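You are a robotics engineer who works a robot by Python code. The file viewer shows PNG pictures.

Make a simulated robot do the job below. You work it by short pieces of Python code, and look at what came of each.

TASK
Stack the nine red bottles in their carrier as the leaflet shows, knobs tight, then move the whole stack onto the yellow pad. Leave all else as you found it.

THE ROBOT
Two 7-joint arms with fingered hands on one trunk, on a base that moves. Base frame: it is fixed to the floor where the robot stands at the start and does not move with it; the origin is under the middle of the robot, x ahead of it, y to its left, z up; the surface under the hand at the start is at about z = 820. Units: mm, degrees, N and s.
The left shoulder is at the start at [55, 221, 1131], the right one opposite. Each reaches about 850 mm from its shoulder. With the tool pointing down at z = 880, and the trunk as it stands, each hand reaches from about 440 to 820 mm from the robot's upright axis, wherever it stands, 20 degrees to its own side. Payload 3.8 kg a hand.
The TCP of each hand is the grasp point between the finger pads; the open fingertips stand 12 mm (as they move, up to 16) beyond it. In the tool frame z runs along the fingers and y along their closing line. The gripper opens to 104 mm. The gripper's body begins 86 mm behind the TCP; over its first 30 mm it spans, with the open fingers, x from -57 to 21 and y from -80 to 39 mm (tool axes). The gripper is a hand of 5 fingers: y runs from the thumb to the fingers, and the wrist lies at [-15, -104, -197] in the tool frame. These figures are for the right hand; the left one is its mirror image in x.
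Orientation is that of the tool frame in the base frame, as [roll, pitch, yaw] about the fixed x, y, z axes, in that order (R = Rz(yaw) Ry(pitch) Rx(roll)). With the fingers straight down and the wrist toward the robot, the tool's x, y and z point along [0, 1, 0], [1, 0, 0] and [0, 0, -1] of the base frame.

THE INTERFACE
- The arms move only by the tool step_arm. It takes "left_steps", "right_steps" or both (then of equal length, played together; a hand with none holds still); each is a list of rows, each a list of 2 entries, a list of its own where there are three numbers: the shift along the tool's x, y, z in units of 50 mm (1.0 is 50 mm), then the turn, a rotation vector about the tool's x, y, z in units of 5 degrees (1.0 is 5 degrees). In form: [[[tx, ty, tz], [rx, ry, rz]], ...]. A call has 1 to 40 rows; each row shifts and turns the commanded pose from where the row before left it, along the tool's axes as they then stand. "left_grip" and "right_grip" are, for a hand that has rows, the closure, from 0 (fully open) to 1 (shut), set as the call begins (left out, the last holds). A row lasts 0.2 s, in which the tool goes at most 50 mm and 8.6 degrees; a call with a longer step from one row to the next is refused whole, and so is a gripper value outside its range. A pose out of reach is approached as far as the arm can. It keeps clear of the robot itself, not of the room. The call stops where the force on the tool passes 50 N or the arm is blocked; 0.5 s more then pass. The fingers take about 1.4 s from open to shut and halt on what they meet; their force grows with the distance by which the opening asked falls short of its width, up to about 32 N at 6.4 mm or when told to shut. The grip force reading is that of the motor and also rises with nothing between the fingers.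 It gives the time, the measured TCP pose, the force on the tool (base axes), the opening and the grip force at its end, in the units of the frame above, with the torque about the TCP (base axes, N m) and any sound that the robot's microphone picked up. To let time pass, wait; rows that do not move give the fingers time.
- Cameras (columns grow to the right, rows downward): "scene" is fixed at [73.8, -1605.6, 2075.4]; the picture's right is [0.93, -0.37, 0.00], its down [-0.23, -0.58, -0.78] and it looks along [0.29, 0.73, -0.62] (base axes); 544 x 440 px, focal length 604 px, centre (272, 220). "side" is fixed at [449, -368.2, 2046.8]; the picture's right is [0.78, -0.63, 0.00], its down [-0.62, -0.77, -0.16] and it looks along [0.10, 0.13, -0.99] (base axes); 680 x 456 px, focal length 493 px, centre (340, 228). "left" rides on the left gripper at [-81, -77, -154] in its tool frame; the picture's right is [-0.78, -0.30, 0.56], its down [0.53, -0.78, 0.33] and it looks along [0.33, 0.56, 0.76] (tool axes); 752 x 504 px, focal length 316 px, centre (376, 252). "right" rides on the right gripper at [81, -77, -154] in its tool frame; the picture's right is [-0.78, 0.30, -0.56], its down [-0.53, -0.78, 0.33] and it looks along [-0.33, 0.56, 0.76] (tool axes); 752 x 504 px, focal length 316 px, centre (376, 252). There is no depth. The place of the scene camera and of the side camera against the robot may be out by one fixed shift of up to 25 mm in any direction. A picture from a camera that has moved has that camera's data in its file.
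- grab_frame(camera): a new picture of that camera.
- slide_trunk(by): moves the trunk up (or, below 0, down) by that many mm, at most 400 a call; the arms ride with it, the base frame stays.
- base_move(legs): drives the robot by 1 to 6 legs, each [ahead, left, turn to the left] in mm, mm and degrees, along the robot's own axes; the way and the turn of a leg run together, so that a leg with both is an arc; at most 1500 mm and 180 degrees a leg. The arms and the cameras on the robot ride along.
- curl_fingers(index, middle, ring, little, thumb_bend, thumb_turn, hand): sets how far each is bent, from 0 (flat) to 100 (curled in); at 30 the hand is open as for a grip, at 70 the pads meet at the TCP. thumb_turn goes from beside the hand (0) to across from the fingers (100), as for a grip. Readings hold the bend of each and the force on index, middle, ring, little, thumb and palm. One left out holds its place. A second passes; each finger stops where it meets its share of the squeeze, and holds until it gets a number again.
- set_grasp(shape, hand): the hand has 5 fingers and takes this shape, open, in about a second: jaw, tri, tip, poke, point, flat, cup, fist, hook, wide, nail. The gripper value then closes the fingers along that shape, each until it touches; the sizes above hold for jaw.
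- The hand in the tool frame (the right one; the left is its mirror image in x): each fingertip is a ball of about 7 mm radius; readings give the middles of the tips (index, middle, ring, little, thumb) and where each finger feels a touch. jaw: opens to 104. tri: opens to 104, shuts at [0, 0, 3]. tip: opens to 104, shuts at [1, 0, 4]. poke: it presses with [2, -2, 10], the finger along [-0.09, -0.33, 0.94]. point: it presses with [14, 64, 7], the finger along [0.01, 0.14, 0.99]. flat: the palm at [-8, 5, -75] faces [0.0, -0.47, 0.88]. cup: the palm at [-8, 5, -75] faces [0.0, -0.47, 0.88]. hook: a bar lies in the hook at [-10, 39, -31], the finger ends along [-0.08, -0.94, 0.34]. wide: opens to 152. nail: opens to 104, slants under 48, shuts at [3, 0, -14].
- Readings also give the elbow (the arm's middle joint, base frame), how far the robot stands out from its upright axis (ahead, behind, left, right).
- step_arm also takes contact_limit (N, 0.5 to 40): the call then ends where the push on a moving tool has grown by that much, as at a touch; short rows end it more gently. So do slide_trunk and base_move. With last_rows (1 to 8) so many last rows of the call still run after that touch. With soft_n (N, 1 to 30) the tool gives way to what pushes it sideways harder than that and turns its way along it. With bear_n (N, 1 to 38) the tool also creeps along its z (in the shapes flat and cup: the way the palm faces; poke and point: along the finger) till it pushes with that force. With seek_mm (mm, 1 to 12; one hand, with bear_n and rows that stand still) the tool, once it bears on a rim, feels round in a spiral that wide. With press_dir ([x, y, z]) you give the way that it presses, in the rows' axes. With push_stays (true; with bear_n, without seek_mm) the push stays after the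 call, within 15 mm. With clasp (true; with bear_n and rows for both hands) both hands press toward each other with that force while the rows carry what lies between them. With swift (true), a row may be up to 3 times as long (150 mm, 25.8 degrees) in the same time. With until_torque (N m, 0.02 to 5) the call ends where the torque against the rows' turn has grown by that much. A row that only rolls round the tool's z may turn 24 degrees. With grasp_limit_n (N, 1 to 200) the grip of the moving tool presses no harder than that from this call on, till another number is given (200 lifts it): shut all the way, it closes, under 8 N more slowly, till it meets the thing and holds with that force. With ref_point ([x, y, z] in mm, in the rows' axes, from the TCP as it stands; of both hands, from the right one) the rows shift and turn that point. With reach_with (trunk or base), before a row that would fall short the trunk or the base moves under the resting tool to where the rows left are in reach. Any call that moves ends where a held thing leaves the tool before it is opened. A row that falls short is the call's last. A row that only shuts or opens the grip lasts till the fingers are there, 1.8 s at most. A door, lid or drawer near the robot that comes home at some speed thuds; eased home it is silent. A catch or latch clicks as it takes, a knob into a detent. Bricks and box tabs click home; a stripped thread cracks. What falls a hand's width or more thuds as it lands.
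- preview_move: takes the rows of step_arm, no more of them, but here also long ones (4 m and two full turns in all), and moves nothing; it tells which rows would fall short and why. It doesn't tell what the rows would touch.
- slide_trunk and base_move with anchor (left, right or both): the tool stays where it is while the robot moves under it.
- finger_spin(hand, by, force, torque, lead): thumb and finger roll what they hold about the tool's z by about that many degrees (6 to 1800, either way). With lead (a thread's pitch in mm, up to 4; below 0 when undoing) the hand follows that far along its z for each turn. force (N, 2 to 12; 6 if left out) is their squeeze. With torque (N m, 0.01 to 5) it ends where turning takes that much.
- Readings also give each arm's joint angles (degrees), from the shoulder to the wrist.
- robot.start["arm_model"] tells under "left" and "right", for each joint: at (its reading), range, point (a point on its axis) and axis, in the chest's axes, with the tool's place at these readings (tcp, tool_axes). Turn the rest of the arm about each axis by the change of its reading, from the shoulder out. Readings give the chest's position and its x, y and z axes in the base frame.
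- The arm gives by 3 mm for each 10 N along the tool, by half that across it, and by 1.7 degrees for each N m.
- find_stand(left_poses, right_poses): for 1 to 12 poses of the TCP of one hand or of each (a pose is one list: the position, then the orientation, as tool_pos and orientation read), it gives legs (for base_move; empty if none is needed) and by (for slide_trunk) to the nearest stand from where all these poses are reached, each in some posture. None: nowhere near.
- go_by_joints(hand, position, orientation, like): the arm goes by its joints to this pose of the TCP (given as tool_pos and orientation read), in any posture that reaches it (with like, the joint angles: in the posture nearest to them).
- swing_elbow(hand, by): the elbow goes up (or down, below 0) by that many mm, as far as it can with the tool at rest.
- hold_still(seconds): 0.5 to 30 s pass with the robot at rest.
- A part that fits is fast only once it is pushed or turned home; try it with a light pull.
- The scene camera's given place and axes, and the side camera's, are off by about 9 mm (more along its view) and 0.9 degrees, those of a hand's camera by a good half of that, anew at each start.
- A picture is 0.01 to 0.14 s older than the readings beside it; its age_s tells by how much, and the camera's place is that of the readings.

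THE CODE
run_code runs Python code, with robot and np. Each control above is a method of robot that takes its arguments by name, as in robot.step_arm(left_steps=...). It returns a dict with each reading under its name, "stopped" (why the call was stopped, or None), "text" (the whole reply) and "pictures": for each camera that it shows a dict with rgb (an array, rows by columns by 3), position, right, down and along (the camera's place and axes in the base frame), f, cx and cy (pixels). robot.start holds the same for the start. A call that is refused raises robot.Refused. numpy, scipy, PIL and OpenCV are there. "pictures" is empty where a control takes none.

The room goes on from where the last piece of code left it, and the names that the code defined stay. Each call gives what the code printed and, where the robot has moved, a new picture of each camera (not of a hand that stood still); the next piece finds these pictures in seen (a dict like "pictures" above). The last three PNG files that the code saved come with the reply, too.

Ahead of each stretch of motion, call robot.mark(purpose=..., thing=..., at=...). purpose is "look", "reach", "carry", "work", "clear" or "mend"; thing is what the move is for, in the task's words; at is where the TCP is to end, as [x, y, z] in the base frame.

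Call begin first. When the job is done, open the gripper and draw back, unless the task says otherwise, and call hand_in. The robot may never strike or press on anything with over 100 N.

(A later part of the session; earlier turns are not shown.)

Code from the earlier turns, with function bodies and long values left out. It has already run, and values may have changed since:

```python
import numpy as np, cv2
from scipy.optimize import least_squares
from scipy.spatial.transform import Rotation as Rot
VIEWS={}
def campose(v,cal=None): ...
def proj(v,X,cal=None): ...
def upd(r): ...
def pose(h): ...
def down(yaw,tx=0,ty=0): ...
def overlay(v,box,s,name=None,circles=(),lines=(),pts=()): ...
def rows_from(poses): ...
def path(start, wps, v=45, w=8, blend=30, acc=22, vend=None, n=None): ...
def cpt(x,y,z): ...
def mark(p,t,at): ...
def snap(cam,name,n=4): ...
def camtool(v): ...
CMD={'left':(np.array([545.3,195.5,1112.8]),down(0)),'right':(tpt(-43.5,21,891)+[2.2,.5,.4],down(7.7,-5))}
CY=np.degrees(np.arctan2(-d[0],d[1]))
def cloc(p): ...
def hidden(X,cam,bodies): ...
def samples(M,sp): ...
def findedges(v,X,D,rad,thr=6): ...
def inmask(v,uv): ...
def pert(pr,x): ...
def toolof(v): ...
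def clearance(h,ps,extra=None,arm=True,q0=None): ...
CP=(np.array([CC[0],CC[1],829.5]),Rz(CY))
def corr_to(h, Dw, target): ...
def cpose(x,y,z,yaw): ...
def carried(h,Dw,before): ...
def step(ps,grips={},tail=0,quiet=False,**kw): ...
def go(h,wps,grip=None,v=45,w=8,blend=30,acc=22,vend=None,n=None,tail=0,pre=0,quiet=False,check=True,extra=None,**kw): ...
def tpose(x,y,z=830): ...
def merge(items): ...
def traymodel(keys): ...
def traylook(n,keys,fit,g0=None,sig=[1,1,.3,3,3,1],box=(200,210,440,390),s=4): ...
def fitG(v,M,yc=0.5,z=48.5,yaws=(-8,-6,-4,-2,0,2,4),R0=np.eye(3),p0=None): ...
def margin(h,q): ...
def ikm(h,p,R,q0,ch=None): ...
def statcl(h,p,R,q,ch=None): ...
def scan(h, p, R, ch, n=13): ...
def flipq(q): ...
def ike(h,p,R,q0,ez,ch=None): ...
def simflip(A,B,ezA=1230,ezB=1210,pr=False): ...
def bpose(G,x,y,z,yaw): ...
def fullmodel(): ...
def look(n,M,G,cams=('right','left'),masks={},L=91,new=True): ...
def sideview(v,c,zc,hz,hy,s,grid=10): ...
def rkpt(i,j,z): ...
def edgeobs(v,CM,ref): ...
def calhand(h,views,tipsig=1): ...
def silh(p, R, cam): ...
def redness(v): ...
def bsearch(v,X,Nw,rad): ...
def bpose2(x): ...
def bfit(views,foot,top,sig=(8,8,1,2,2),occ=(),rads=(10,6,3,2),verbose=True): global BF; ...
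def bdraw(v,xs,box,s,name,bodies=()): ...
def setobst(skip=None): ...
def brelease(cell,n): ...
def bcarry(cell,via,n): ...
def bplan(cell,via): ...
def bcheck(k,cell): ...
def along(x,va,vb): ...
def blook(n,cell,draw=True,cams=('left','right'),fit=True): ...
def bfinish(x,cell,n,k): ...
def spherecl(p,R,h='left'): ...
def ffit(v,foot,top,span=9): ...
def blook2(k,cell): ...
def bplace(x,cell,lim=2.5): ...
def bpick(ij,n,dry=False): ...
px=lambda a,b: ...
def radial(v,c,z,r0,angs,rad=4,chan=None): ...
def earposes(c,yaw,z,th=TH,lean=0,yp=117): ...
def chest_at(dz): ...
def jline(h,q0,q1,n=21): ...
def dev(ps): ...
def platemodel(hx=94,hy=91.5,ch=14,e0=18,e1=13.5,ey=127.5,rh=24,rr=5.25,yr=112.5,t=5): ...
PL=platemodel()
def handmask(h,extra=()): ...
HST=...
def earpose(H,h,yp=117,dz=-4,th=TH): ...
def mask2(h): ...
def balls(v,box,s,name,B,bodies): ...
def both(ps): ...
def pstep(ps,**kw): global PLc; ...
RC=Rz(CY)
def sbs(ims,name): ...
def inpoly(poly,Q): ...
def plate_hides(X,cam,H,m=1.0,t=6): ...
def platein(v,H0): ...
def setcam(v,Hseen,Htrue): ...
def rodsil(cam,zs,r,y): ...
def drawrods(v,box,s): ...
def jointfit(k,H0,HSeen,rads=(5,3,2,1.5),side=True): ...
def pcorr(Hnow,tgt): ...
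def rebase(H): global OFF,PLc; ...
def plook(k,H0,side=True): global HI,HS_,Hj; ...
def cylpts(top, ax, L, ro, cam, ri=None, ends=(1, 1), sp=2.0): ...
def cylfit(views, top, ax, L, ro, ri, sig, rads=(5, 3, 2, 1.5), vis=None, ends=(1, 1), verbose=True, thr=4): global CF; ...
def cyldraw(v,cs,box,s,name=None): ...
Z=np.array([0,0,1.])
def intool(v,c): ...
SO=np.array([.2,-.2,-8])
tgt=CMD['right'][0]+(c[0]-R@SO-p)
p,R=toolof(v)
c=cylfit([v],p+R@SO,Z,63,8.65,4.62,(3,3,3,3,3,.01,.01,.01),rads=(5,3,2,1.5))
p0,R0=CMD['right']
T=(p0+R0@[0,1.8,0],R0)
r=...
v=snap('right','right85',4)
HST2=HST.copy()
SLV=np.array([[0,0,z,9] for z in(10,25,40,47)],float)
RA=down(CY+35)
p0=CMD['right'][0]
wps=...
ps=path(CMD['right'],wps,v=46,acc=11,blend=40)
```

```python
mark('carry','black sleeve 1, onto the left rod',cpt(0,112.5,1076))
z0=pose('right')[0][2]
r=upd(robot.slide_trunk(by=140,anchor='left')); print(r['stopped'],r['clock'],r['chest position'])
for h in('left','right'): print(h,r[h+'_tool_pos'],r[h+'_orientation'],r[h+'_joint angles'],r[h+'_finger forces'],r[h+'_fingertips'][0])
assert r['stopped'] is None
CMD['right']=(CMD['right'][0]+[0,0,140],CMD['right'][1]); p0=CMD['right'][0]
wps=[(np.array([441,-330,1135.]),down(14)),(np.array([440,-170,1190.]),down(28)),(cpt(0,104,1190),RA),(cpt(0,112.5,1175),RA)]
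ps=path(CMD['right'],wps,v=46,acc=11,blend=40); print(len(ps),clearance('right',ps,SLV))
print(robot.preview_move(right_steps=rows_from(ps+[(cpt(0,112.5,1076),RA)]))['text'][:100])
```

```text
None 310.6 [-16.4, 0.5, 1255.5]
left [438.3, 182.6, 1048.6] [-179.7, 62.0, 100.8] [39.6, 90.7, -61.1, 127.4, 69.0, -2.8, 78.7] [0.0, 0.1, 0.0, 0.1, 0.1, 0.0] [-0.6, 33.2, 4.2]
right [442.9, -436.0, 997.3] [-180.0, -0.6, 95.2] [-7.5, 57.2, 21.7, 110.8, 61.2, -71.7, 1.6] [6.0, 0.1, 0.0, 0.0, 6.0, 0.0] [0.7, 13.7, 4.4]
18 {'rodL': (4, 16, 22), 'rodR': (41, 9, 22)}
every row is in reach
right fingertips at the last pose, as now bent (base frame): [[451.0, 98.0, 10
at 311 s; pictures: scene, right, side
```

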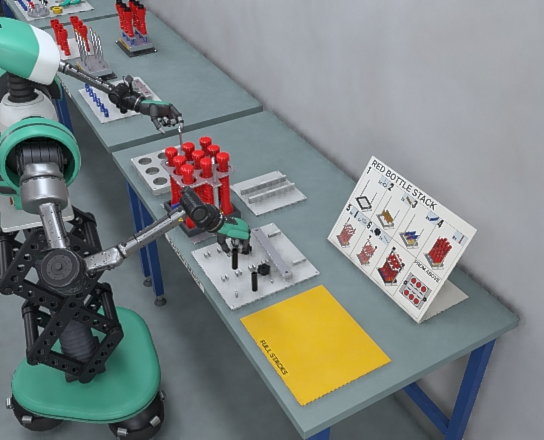

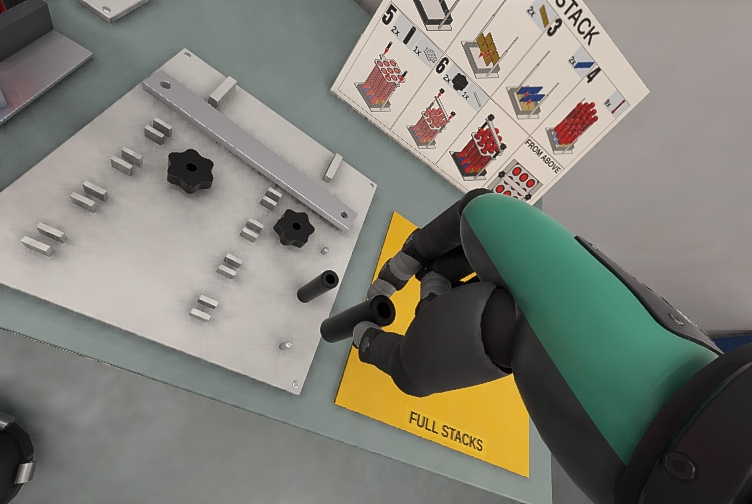

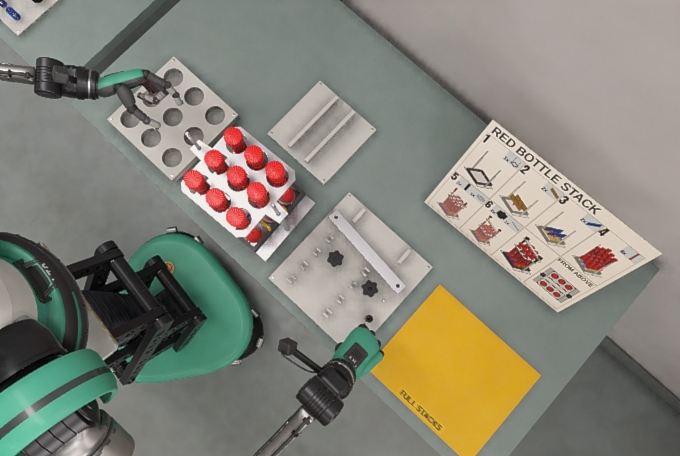

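```python
print(r['text']); print(robot.preview_move(right_steps=[[[0,0,0],[0,0,0]]],left_steps=[[[0,0,0],[0,0,0]]])['text'])
v=snap('right','right86',3); print(camtool(v)[0])
```

```text
clock: 310.6
left_tool_pos: [438.3, 182.6, 1048.6]
left_orientation: [-179.7, 62.0, 100.8]
left_ft_force: [0.1, 0.1, 0.9]
left_torque: [0.0, -0.01, -0.01]
left_finger_gap: 52.4
left_finger_force: 0.1
left_shape: tip
left_bend: [49.0, 93.0, 95.0, 96.0, 50.0, 100.0]
left_finger forces: [0.0, 0.1, 0.0, 0.1, 0.1, 0.0]
left_fingertips: [[-0.6, 33.2, 4.2], [8.8, -3.8, -47.0], [25.0, -6.8, -55.9], [37.0, -8.8, -62.0], [0.3, -33.4, 3.0]]
left_joint angles: [39.6, 90.7, -61.1, 127.4, 69.0, -2.8, 78.7]
left_elbow: [43.7, 513.6, 1243.0]
right_tool_pos: [442.9, -436.0, 997.3]
right_orientation: [-180.0, -0.6, 95.2]
right_ft_force: [0.9, 0.3, -0.4]
right_torque: [-0.04, 0.03, -0.07]
right_finger_gap: 16.5
right_finger_force: 7.8
right_shape: tip
right_bend: [64.0, 100.0, 100.0, 100.0, 65.0, 100.0]
right_finger forces: [6.0, 0.1, 0.0, 0.0, 6.0, 0.0]
right_fingertips: [[0.7, 13.7, 4.4], [-8.2, -2.2, -58.3], [-24.8, -5.1, -65.2], [-36.9, -6.1, -69.9], [-0.5, -13.4, 2.0]]
right_touch: [[-0.4, 10.5, 3.0], -, -, -, [1.1, -6.1, 2.2]]
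right_joint angles: [-7.5, 57.2, 21.7, 110.8, 61.2, -71.7, 1.6]
right_elbow: [23.2, -473.0, 1103.2]
right hand out of reach, approached as far as the arm can: row 1
trunk travel left (down, up): [-327.0, 130.0]
robot x, y, heading: [3.6, 3.4, -0.3]
stands out: [488.0, 316.0, 580.0, 541.0]
chest position: [-16.4, 0.5, 1255.5]
chest axes: [[0.9989, 0.0, -0.0461], [0.0, 1.0, 0.0], [0.0461, 0.0, 0.9989]]
every row is in reach
left fingertips at the last pose, as now bent (base frame): [[472.0, 184.0, 1047.0], [427.0, 226.0, 1063.0], [421.0, 241.0, 1054.0], [417.0, 251.0, 1046.0], [406.0, 173.0, 1048.0]]
right fingertips at the last pose, as now bent (base frame): [[456.0, -433.0, 993.0], [441.0, -444.0, 1055.0], [440.0, -461.0, 1062.0], [440.0, -473.0, 1067.0], [430.0, -436.0, 995.0]]
[ 443.15 -433.86  996.3 ]
at 311 s; pictures: scene, side
```

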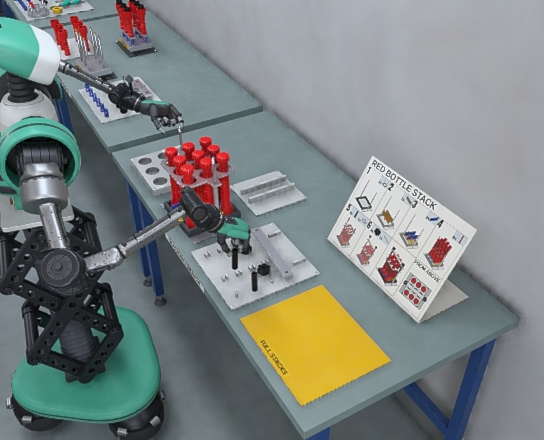

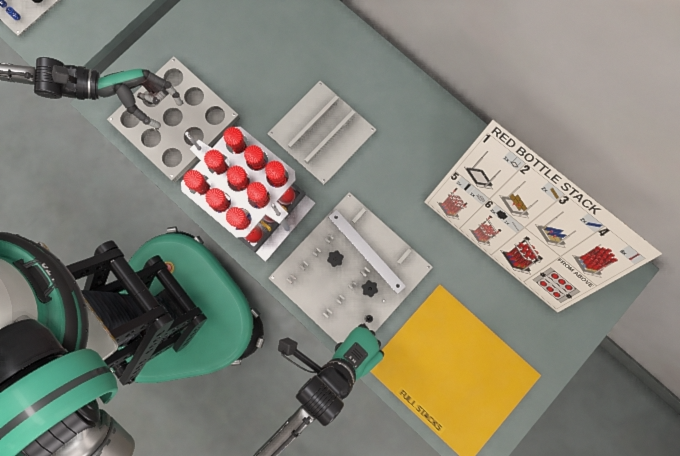

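```python
CMD['right']=(np.array([443,-434.8,997.3]),pose('right')[1])
wps=[(np.array([441,-330,1130.]),down(14)),(np.array([440,-170,1190.]),down(28)),(cpt(0,104,1190),RA),(cpt(0,112.5,1175),RA)]
ps=path(CMD['right'],wps,v=46,acc=11,blend=40); print(len(ps),clearance('right',ps,SLV))
t=robot.preview_move(right_steps=rows_from(ps+[(cpt(0,112.5,1076),RA)]))['text']; print(t[:200]); assert t.startswith('every row')
r=step({'right':ps},tail=2); print(r['right_fingertips'])
for c in('left','right','side'): snap(c,c+'87',4)
```

```text
19 {'rodL': (4, 17, 22), 'rodR': (40, 10, 22)}
every row is in reach
right fingertips at the last pose, as now bent (base frame): [[452.0, 99.0, 1071.0], [447.0, 82.0, 1133.0], [457.0, 68.0, 1140.0], [465.0, 59.0, 1145.0], [434.0, 79.0, 1073.0]]
t 314.7 stopped: None
right [443.8, 88.4, 1172.5] [180.0, 0.2, 135.8] F [0.8, 0.5, 0.0] T [0.01, 0.0, 0.02] gap 15.0 ff [5.9, 0.0, 0.0, 0.0, 5.9, 0.1] err [-0.1 -0.7 -2.5] rows 18 q [ 77  13 -54 102  59 -92  28]
[[0.7, 13.7, 4.4], [-8.2, -2.2, -58.3], [-25.3, -4.9, -66.8], [-37.1, -5.1, -70.1], [0.5, -13.1, 3.1]]
at 315 s; pictures: scene, right, side
```

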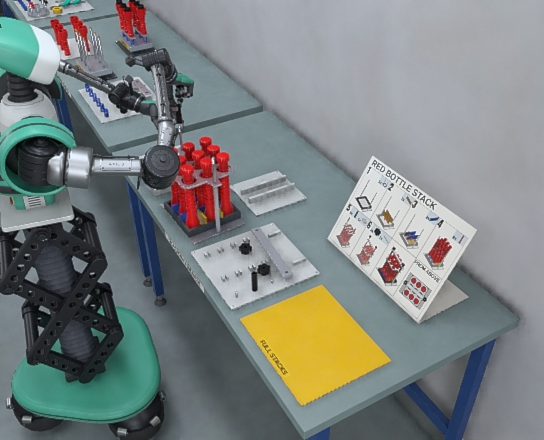

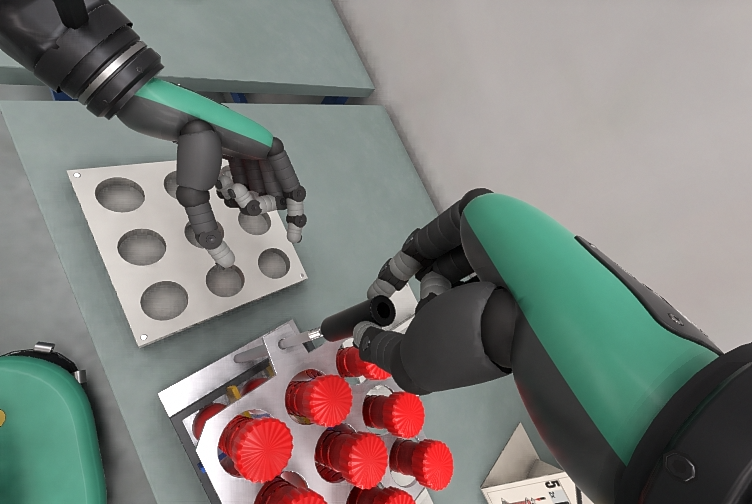

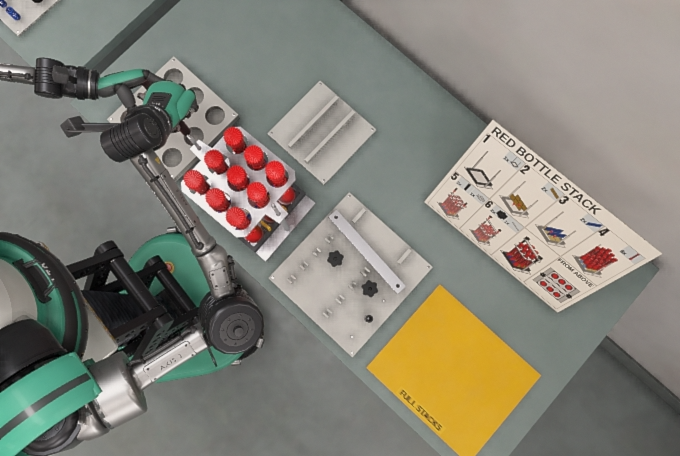

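```python
PLH=(cpt(0,0,1019),RC)
def anchor2(v,rads=(5,3,1.5),sig=(2,2,2,.4,.4,.4),extra_mask=()):
    c=VIEWS[v]['cam']; VIEWS[v].pop('corr',None); base=mask2(c)[:1]+list(extra_mask); VIEWS[v]['mask']=base
    FM=fullmodel(); P,D=samples(FM,2.5); XC=CP[0]+P@CP[1].T; DC=D@CP[1].T; PP,DP=samples(PL,2.); XP=PLH[0]+PP@PLH[1].T; DP=DP@PLH[1].T
    rd=cv2.dilate((redness(v)>.3).astype(np.uint8),np.ones((5,5),np.uint8)); x=np.zeros(6); o=cpt(0,0,1019); I=(o,np.eye(3))
    for rad in rads:
        cp=campose(v)[0]; okc=inmask(v,proj(v,XC))&~hidden(XC,cp,[(FM,CP)]); okc[okc]&=~plate_hides(XC[okc],cp,PLH,2)
        X=np.vstack([XC[okc],XP]); Dd=np.vstack([DC[okc],DP]); ok=inmask(v,proj(v,X)); uv=proj(v,X).astype(int); ok[ok]&=rd[uv[ok,1],uv[ok,0]]==0
        e,n,g=findedges(v,X[ok],Dd[ok],rad); X=X[ok][g]; e=e[g]; n=n[g]
        def res(x): setcam(v,pert(I,x),I); return np.concatenate([((proj(v,X)-e)*n).sum(1)/.8,x/sig])
        s=least_squares(res,x,loss='cauchy'); x=s.x; res(x)
    print(v,'anchor',x.round(2),'n',len(X),'med',(np.median(np.abs(s.fun))*.8).round(2))
for c in('left','right'): anchor2(c+'87')
def rodfit(vs,s,zt=1108.5,z0=1022,verbose=True):
    vis=lambda v,X,G,d:(G==0)
    return cylfit(vs,cpt(0,s*112.5,zt),Z,zt-z0,4.05,None,(2,2,.01,2,2,.01,.3,.01),rads=(3,2,1.5),vis=vis,ends=(0,0),verbose=verbose)
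p,R=toolof('right87'); vs=['left87','right87']
VIEWS['left87']['mask']=mask2('left')[:1]; VIEWS['right87']['mask']=[np.array([[350,325],[362,318],[385,325],[420,340],[400,380],[352,360]]),np.array([[362,285],[380,275],[400,290],[380,294],[368,301]])]
rod=rodfit(vs,1,zt=1104)
sl=cylfit(vs,p+R@[.4,.5,-8],Z,63,8.65,4.62,(2,2,2,3,3,.01,.01,.01),rads=(5,3,2,1.5))
print('rod',cloc(rod[0]).round(2),cloc(rod[0]-rod[1]*rod[2]).round(2),rod[3]); print('sleeve',cloc(sl[0]).round(2),cloc(sl[0]-sl[1]*sl[2]).round(2))
sbs([cyldraw('left87',[rod,sl],(450,170,680,360),4),cyldraw('right87',[rod,sl],(270,280,400,370),6)],'a.png')
```

```text
left87 anchor [ 0.82  0.84 -3.26  0.13  0.05  0.33] n 820 med 0.45
right87 anchor [-0.97  0.13 -0.41 -0.15  0.25  0.17] n 458 med 0.25
cyl [-0.32 -0.13 -0.   -0.33  0.21 -0.   -0.01  0.  ] n [80, 65] med 0.13 sd [0.11 0.11 0.01 0.13 0.14]
cyl [ 0.85  0.11 -0.31  0.1  -0.93  0.    0.06 -0.  ] n [116, 97] med 0.2 sd [0.06 0.06 0.04 0.08 0.08]
rod [  -0.34  112.43 1104.  ] [  -0.29  112.76 1022.  ] 4.044211562510112
sleeve [   1.64  112.48 1181.62] [   0.72  111.6  1118.62]
at 315 s; pictures: a.png
```

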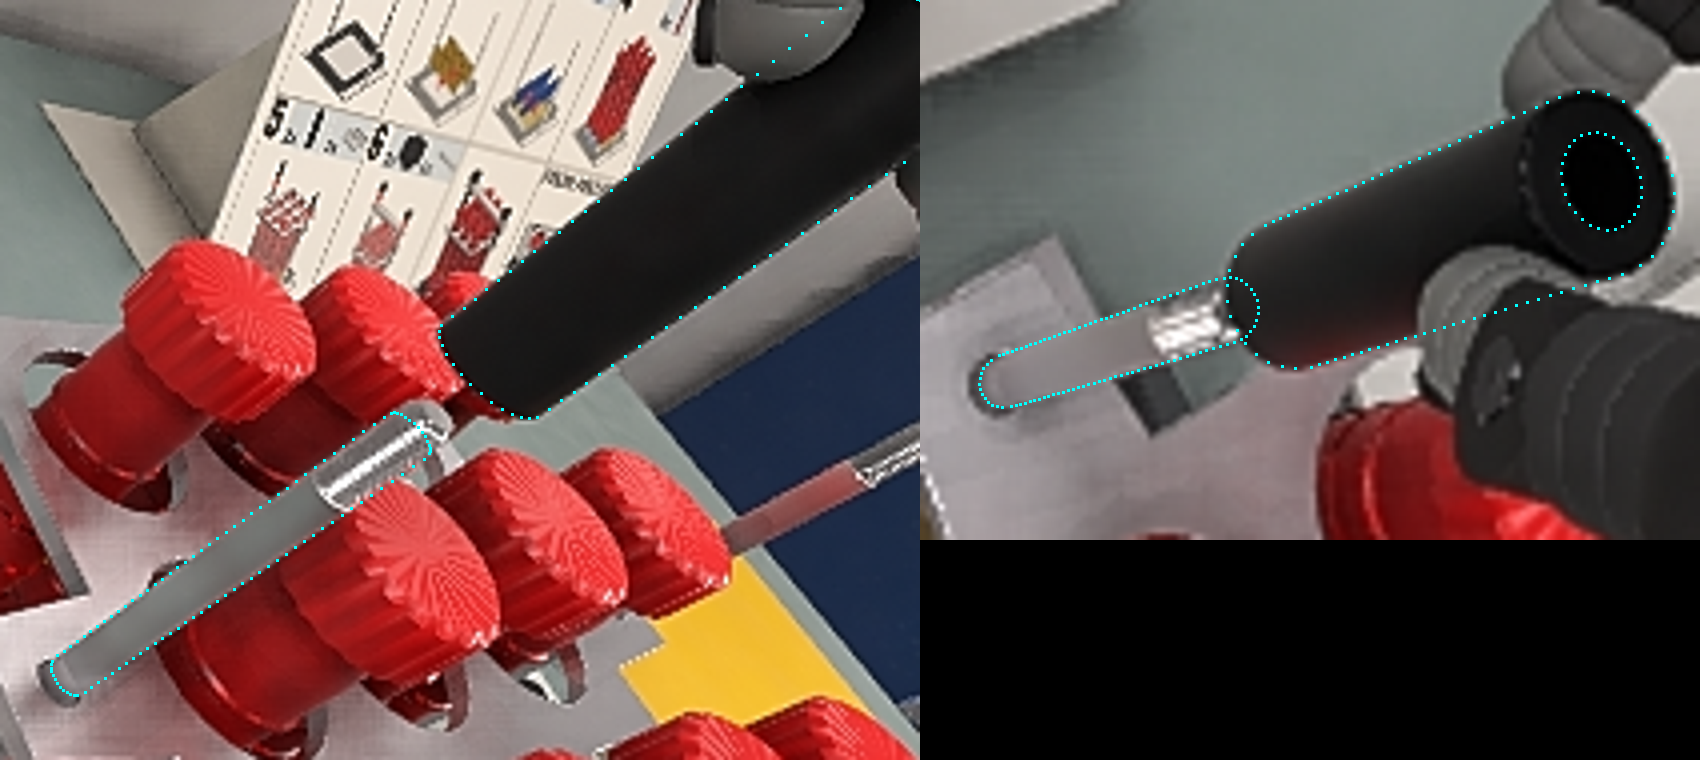

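```python
def cylpose(c):
    ax=np.cross(Z,c[1]); return c[0]-c[1]*c[2],Rot.from_rotvec(ax).as_matrix()
def slide_on(sl,rod,lim=2.5,ztip=1109.5):
    B=cylpose(sl); tgt=np.array([rod[0][0],rod[0][1],B[0][2]]); T=corr_to('right',B,(tgt,np.eye(3))); h=B[0][2]-1019; g=B[0][2]-ztip
    zs=[1,g*.45,g-2,g,g+2,g+4.5,g+8]+list(np.arange(g+12.5,h-5,5))+[h-3.5,h-1.5,h,h+1.5,h+3]
    r=step({'right':[CMD['right']]+[(T[0]-[0,0,z],T[1]) for z in zs]},contact_limit=lim)
    print('went',round(T[0][2]-CMD['right'][0][2],1),'of',round(h,1),r['right_fingertips'][0],r['right_fingertips'][4]); return r
r=slide_on(sl,rod)
for c in('left','right'): snap(c,c+'88',3)
sbs([overlay('left88',(430,170,680,380),4),overlay('right88',(290,260,430,390),6)],'a.png')
```

```text
t 316.6 stopped: stopped in row 7 (right hand): the force on the tool changed by as much as was asked; the commanded pose now lies on the row's line, as far along as the tool got
right [440.3, 88.5, 1162.9] [178.9, -0.3, 135.8] F [-0.3, -0.1, 1.8] T [-0.01, -0.01, 0.03] gap 16.1 ff [6.4, 0.1, 0.1, 0.1, 6.5, 0.1] err [-1.7 -0.3 90.5] rows 27 q [ 75  14 -54 104  58 -90  29]
went 12.1 of 99.6 [0.7, 13.7, 4.4] [0.6, -13.5, 1.8]
at 317 s; pictures: scene, right, side, a.png
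```

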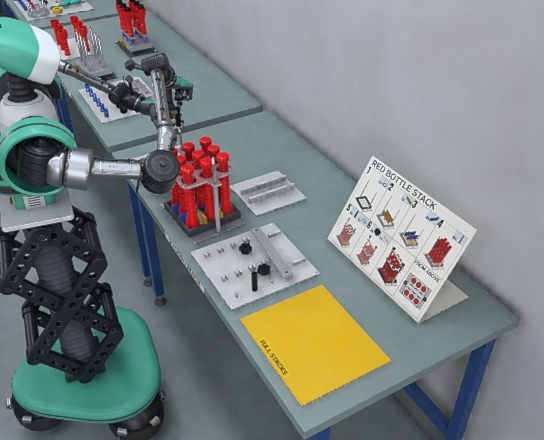

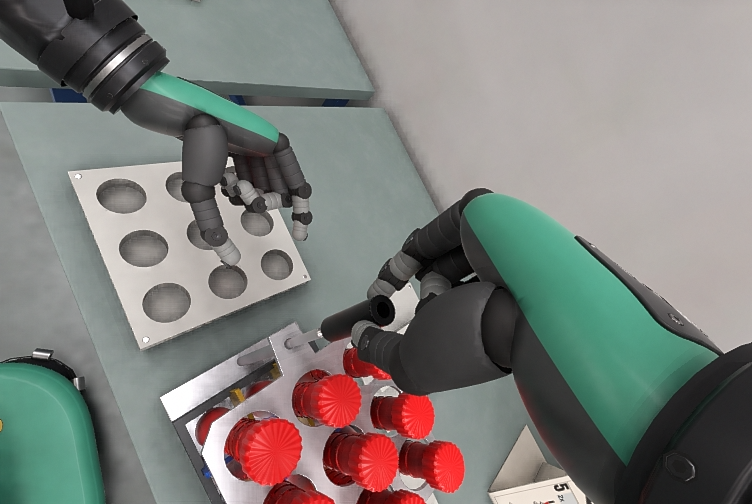

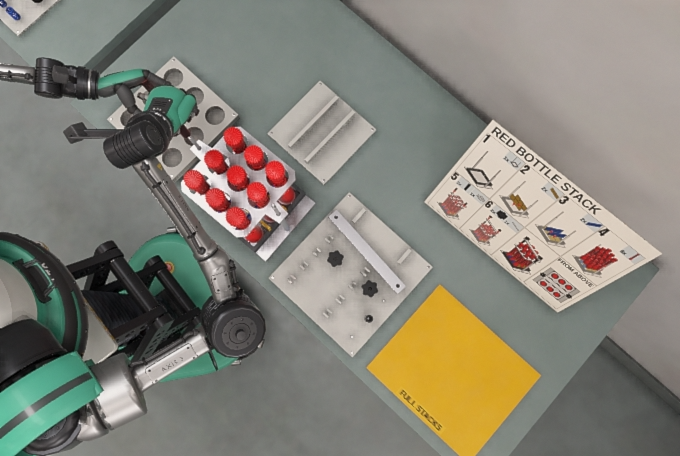

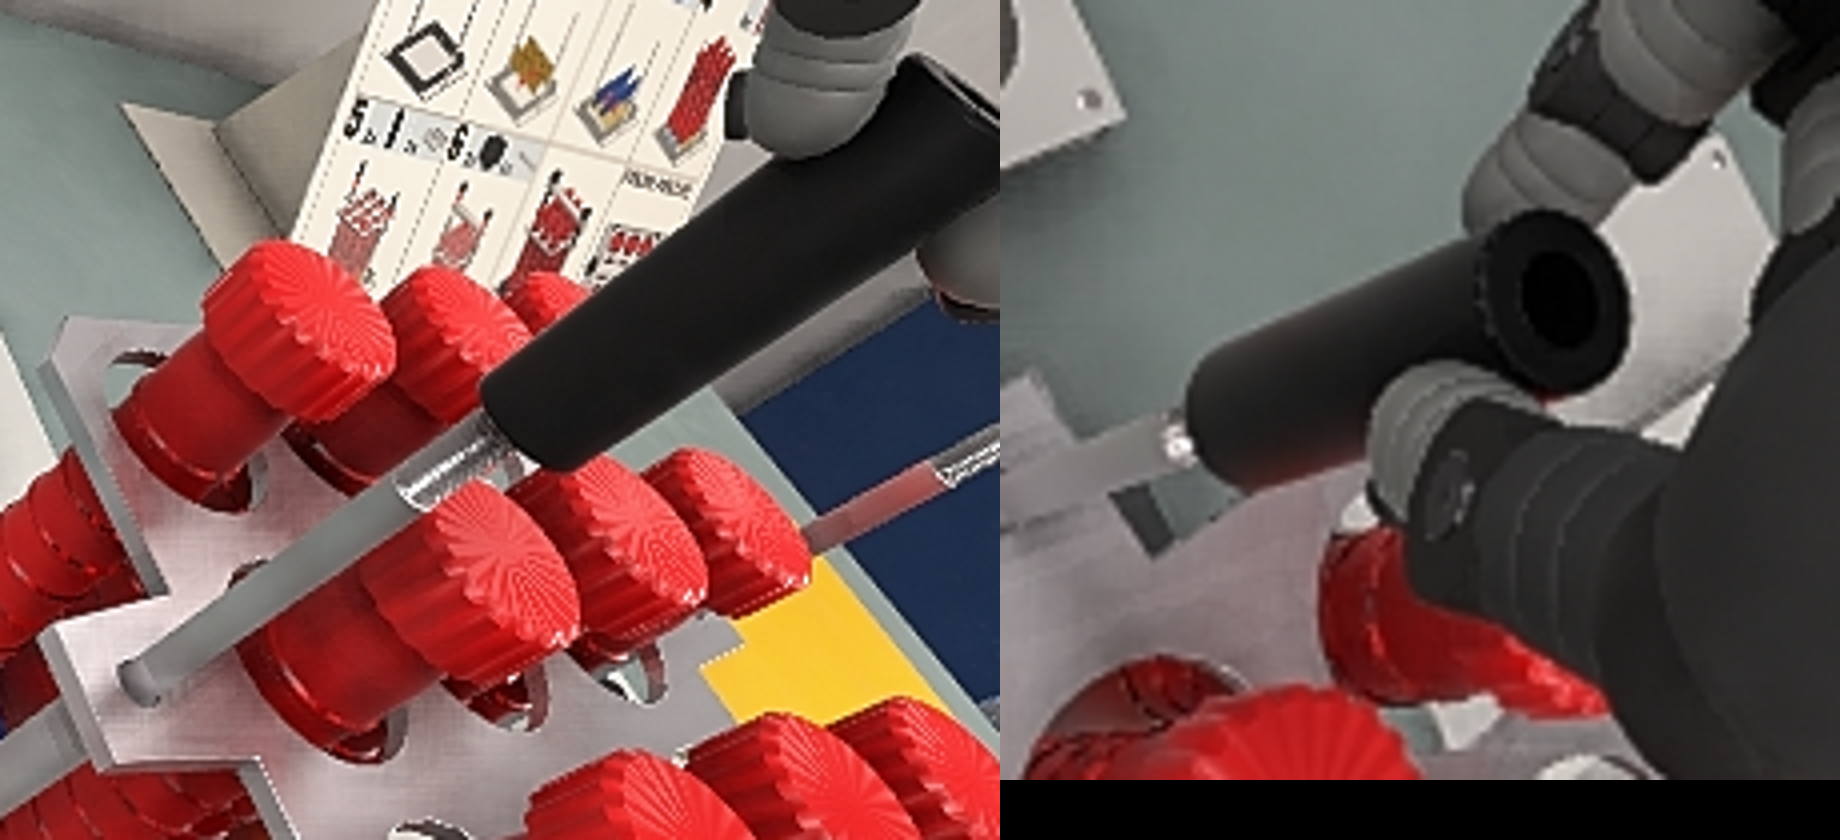

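```python
RFM=[np.array([[350,325],[362,318],[385,325],[420,340],[400,380],[352,360]]),np.array([[362,285],[380,275],[400,290],[380,294],[368,301]])]
def sllook(k,s,zr=1102,snapnew=False,draw=True):
    vs=[f'left{k}',f'right{k}']
    if snapnew:
        for c in('left','right'): snap(c,f'{c}{k}',3)
    for v in vs: anchor2(v)
    VIEWS[vs[0]]['mask']=mask2('left')[:1]; VIEWS[vs[1]]['mask']=RFM
    p,R=toolof(vs[1])
    sl=cylfit(vs,p+R@[.4,.5,-8],Z,63,8.7,4.62,(2,2,2,3,3,.01,.01,.01),rads=(5,3,2,1.5),vis=lambda v,X,G,d:(d>22)|(v==vs[1]))
    zb=sl[0][2]-63
    vis=lambda v,X,G,d:(G==0)&((X[:,2]<zb-19)|(v==vs[0]))&(X[:,2]<min(zb-5,1105))
    rod=cylfit(vs,cpt(0,s*112.5,1105),Z,83,4.05,None,(2,2,.01,2,2,.01,.3,.01),rads=(3,2,1.5),vis=vis,ends=(0,0))
    b=sl[0]-sl[1]*sl[2]
    print('rod',cloc(rod[0]).round(2),cloc(rod[0]-rod[1]*rod[2]).round(2)); print('sleeve top-rod',(cloc(sl[0])-cloc(rod[0])*[1,1,0]).round(2),'bottom-rod',(cloc(b)-cloc(rod[0])*[1,1,0]).round(2))
    if draw:
        ims=[]
        for v in vs:
            u=proj(v,b).astype(int); ims.append(cyldraw(v,[rod,sl],(max(0,u[0]-50),u[1]-45,min(752,u[0]+50),u[1]+45),8))
        sbs(ims,'a.png')
    return sl,rod
sl,rod=sllook(88,1)
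```

```text
left88 anchor [ 0.64  0.72 -3.25  0.15  0.03  0.32] n 826 med 0.48
right88 anchor [ 0.17  1.23  0.09 -0.14  0.28  0.2 ] n 476 med 0.22
cyl [ 0.24  0.34  0.34  0.22  0.21 -0.    0.   -0.  ] n [53, 95] med 0.13 sd [0.11 0.06 0.1  0.08 0.08]
cyl [-0.15 -0.25 -0.   -0.27  0.05 -0.   -0.04  0.  ] n [81, 59] med 0.12 sd [0.12 0.16 0.01 0.12 0.14]
rod [  -0.2   112.28 1105.  ] [  -0.26  112.6  1022.  ]
sleeve top-rod [  -2.06    0.06 1172.14] bottom-rod [  -2.1    -0.06 1109.14]
at 317 s; pictures: a.png
```

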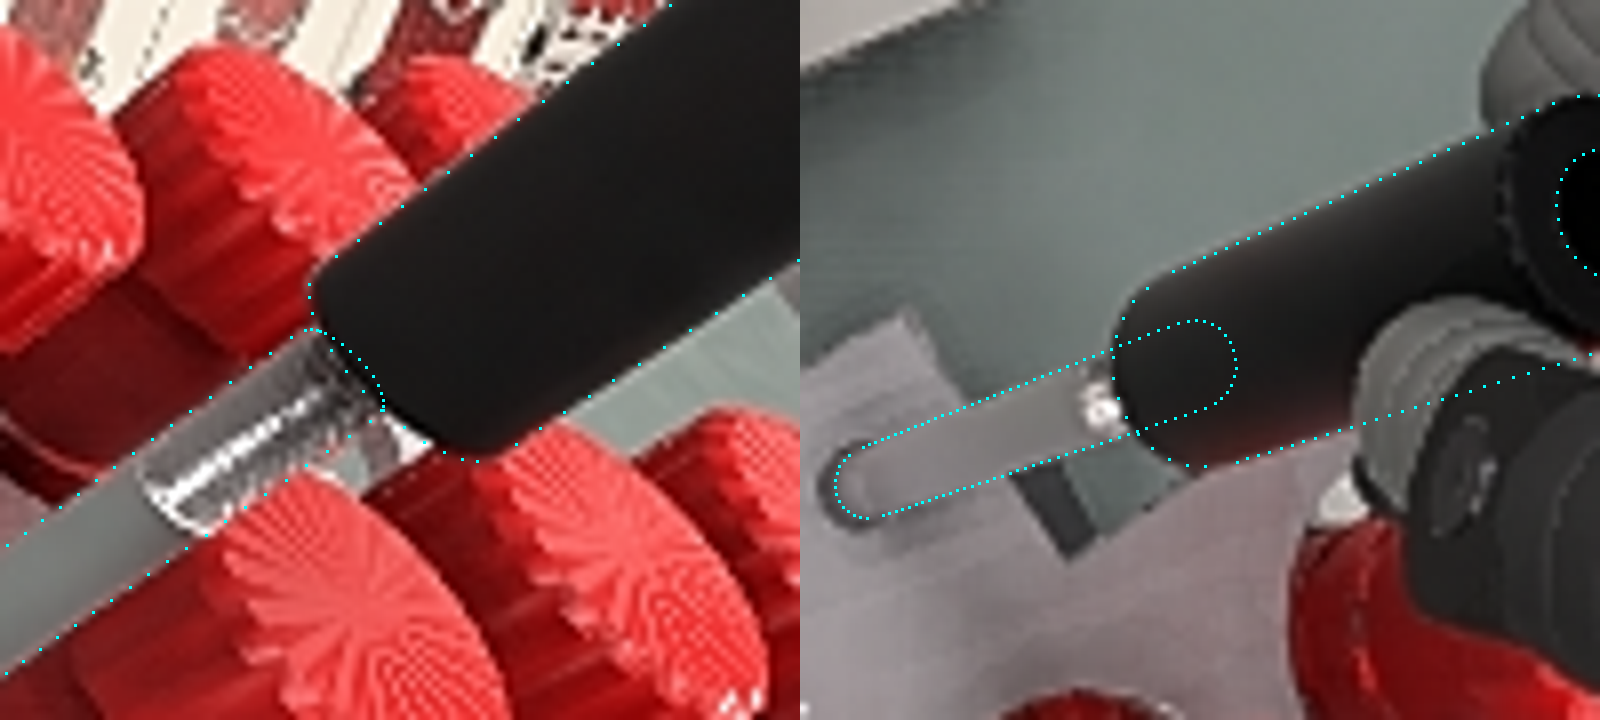

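```python
p0,R0=CMD['right']; d=RC@[1.9,0,0]; h=1109.14-1019+1
zs=[-2.5,-3,-1.5,0,1.5,3,5,8]+list(np.arange(12.5,h-5,5))+[h-3.5,h-1.5,h,h+1.5,h+3]
ps=[CMD['right'],(p0+d*.3+[0,0,2.5],R0)]+[(p0+d-[0,0,z],R0) for z in zs[1:]]
r=step({'right':ps},contact_limit=2.5); print('went',round(p0[2]-CMD['right'][0][2],1),'of',round(h,1))
for c in('left','right'): snap(c,c+'89',3)
sbs([overlay('left89',(430,170,680,380),4),overlay('right89',(290,260,430,390),6)],'a.png')
```

```text
t 319.6 stopped: stopped in row 13 (right hand): the force on the tool changed by as much as was asked; the commanded pose now lies on the row's line, as far along as the tool got
right [442.9, 89.7, 1142.3] [178.9, -0.3, 135.8] F [-0.2, 0.1, -0.5] T [0.03, 0.02, 0.0] gap 14.5 ff [6.1, 0.0, 0.0, 0.0, 6.1, 0.0] err [-1.   0.5 73.5] rows 28 q [ 73  15 -56 104  56 -89  28]
went 20.6 of 91.1
at 320 s; pictures: scene, right, side, a.png
```

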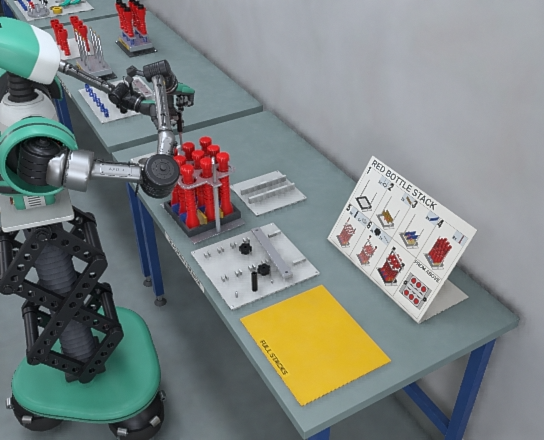

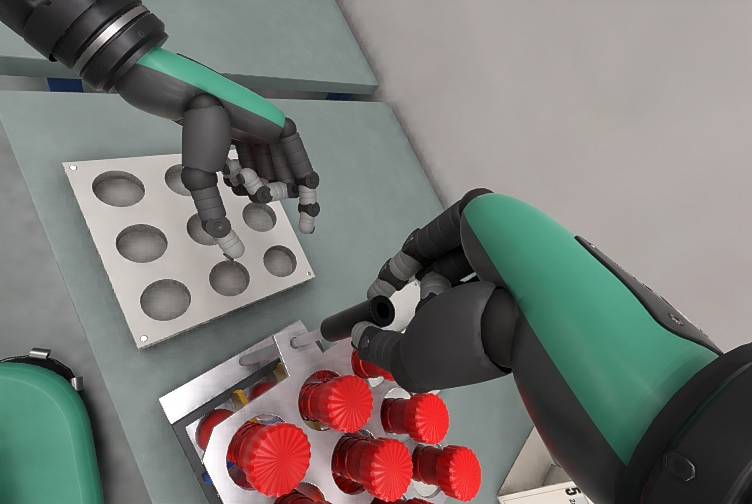

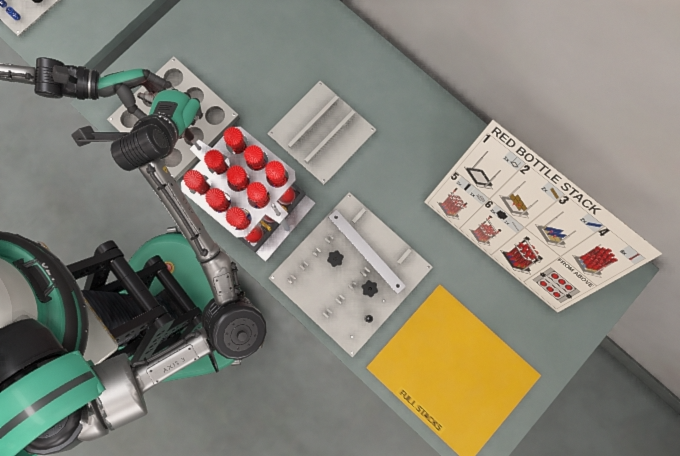

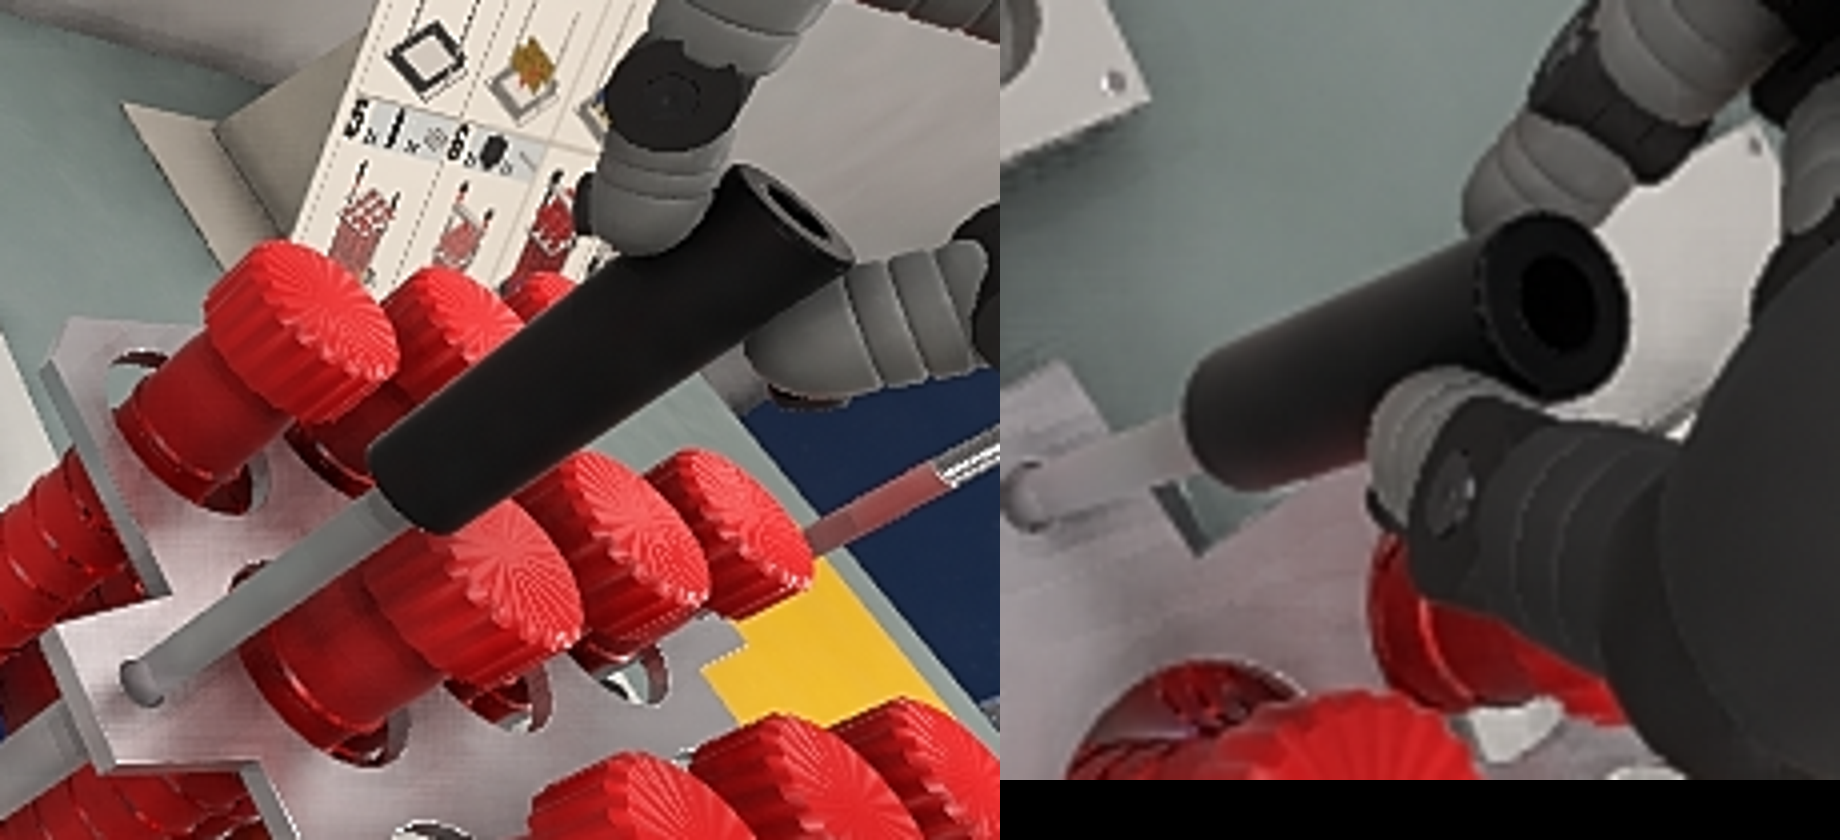

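```python
sl,rod=sllook(89,1)
```

```text
left89 anchor [ 0.72  0.86 -3.1   0.13  0.03  0.29] n 779 med 0.43
right89 anchor [-0.77  2.37 -0.32 -0.12  0.08  0.14] n 475 med 0.22
cyl [-0.13  0.06  0.36 -0.63  0.01 -0.   -0.   -0.  ] n [53, 96] med 0.13 sd [0.11 0.06 0.1  0.08 0.07]
cyl [ 0.05 -0.89 -0.   -0.44  0.33 -0.    0.02  0.  ] n [60, 46] med 0.12 sd [0.23 0.3  0.01 0.14 0.14]
rod [  -0.11  111.61 1105.  ] [  -0.37  112.91 1022.01]
sleeve top-rod [   0.63    0.88 1151.65] bottom-rod [   0.13    0.93 1088.66]
at 320 s; pictures: a.png
```

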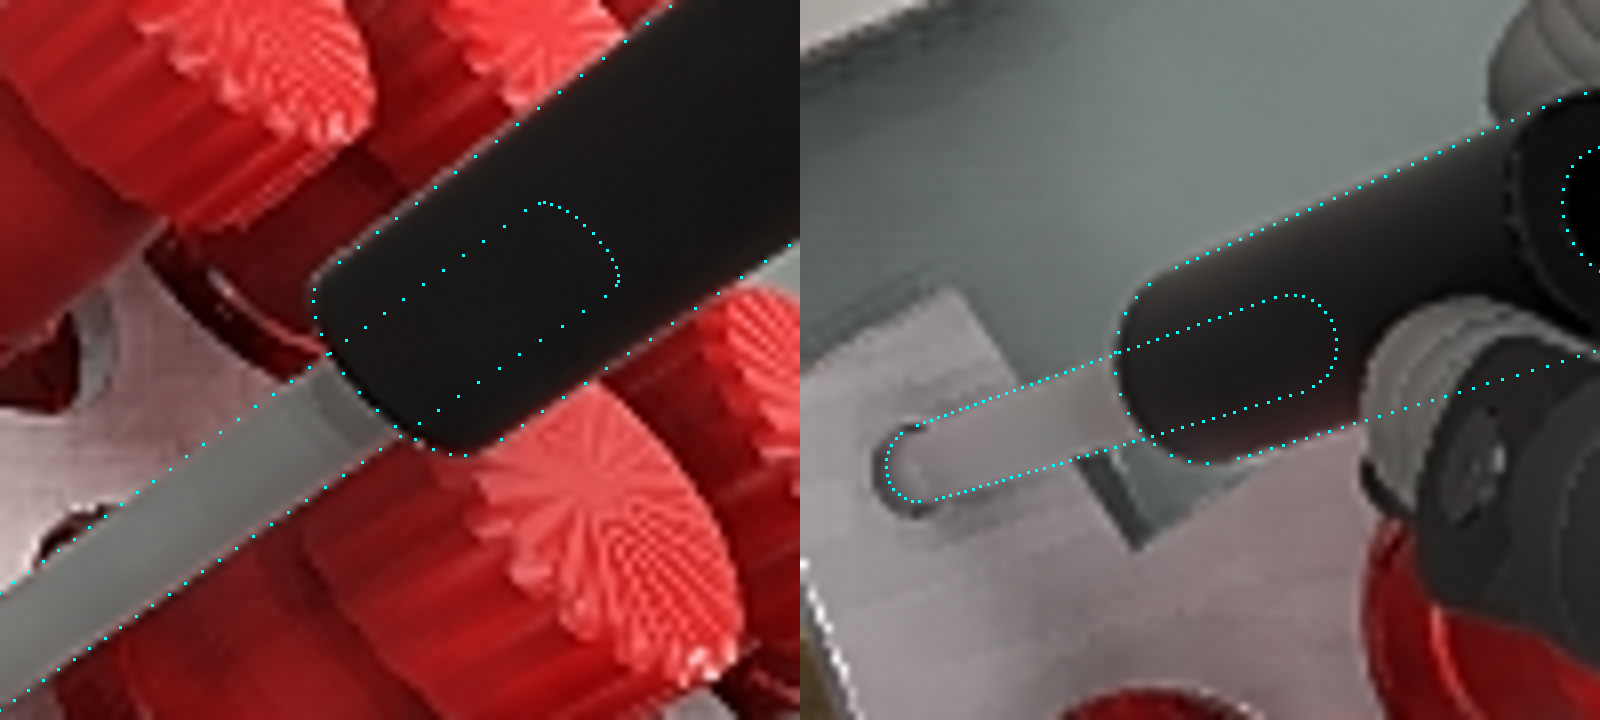

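```python
p0,R0=CMD['right']; d=RC@[-.3,-.5,0]; h=1088.7-1019+.5
zs=[0,1,2.5,5,8.5]+list(np.arange(13,h-5,5))+[h-3.5,h-1.5,h,h+1.5,h+3]
ps=[CMD['right']]+[(p0+d-[0,0,z],R0) for z in zs]
r=step({'right':ps},contact_limit=3.5); print('went',round(p0[2]-CMD['right'][0][2],1),'of',round(h,1))
for c in('left','right'): snap(c,c+'90',3)
sbs([overlay('left90',(430,170,680,380),4),overlay('right90',(290,260,430,390),6)],'a.png')
```

```text
t 324.6 stopped: stopped in row 21 (right hand): the force on the tool changed by as much as was asked; the commanded pose now lies on the row's line, as far along as the tool got
right [443.0, 89.5, 1071.7] [178.9, -0.3, 135.8] F [0.8, -1.0, 2.5] T [0.06, -0.02, 0.0] gap 17.2 ff [6.6, 0.1, 0.0, 0.0, 6.8, 0.0] err [-0.7  0.9  2.6] rows 21 q [ 65  18 -60 106  50 -82  28]
went 70.6 of 70.2
at 325 s; pictures: scene, right, side, a.png
```

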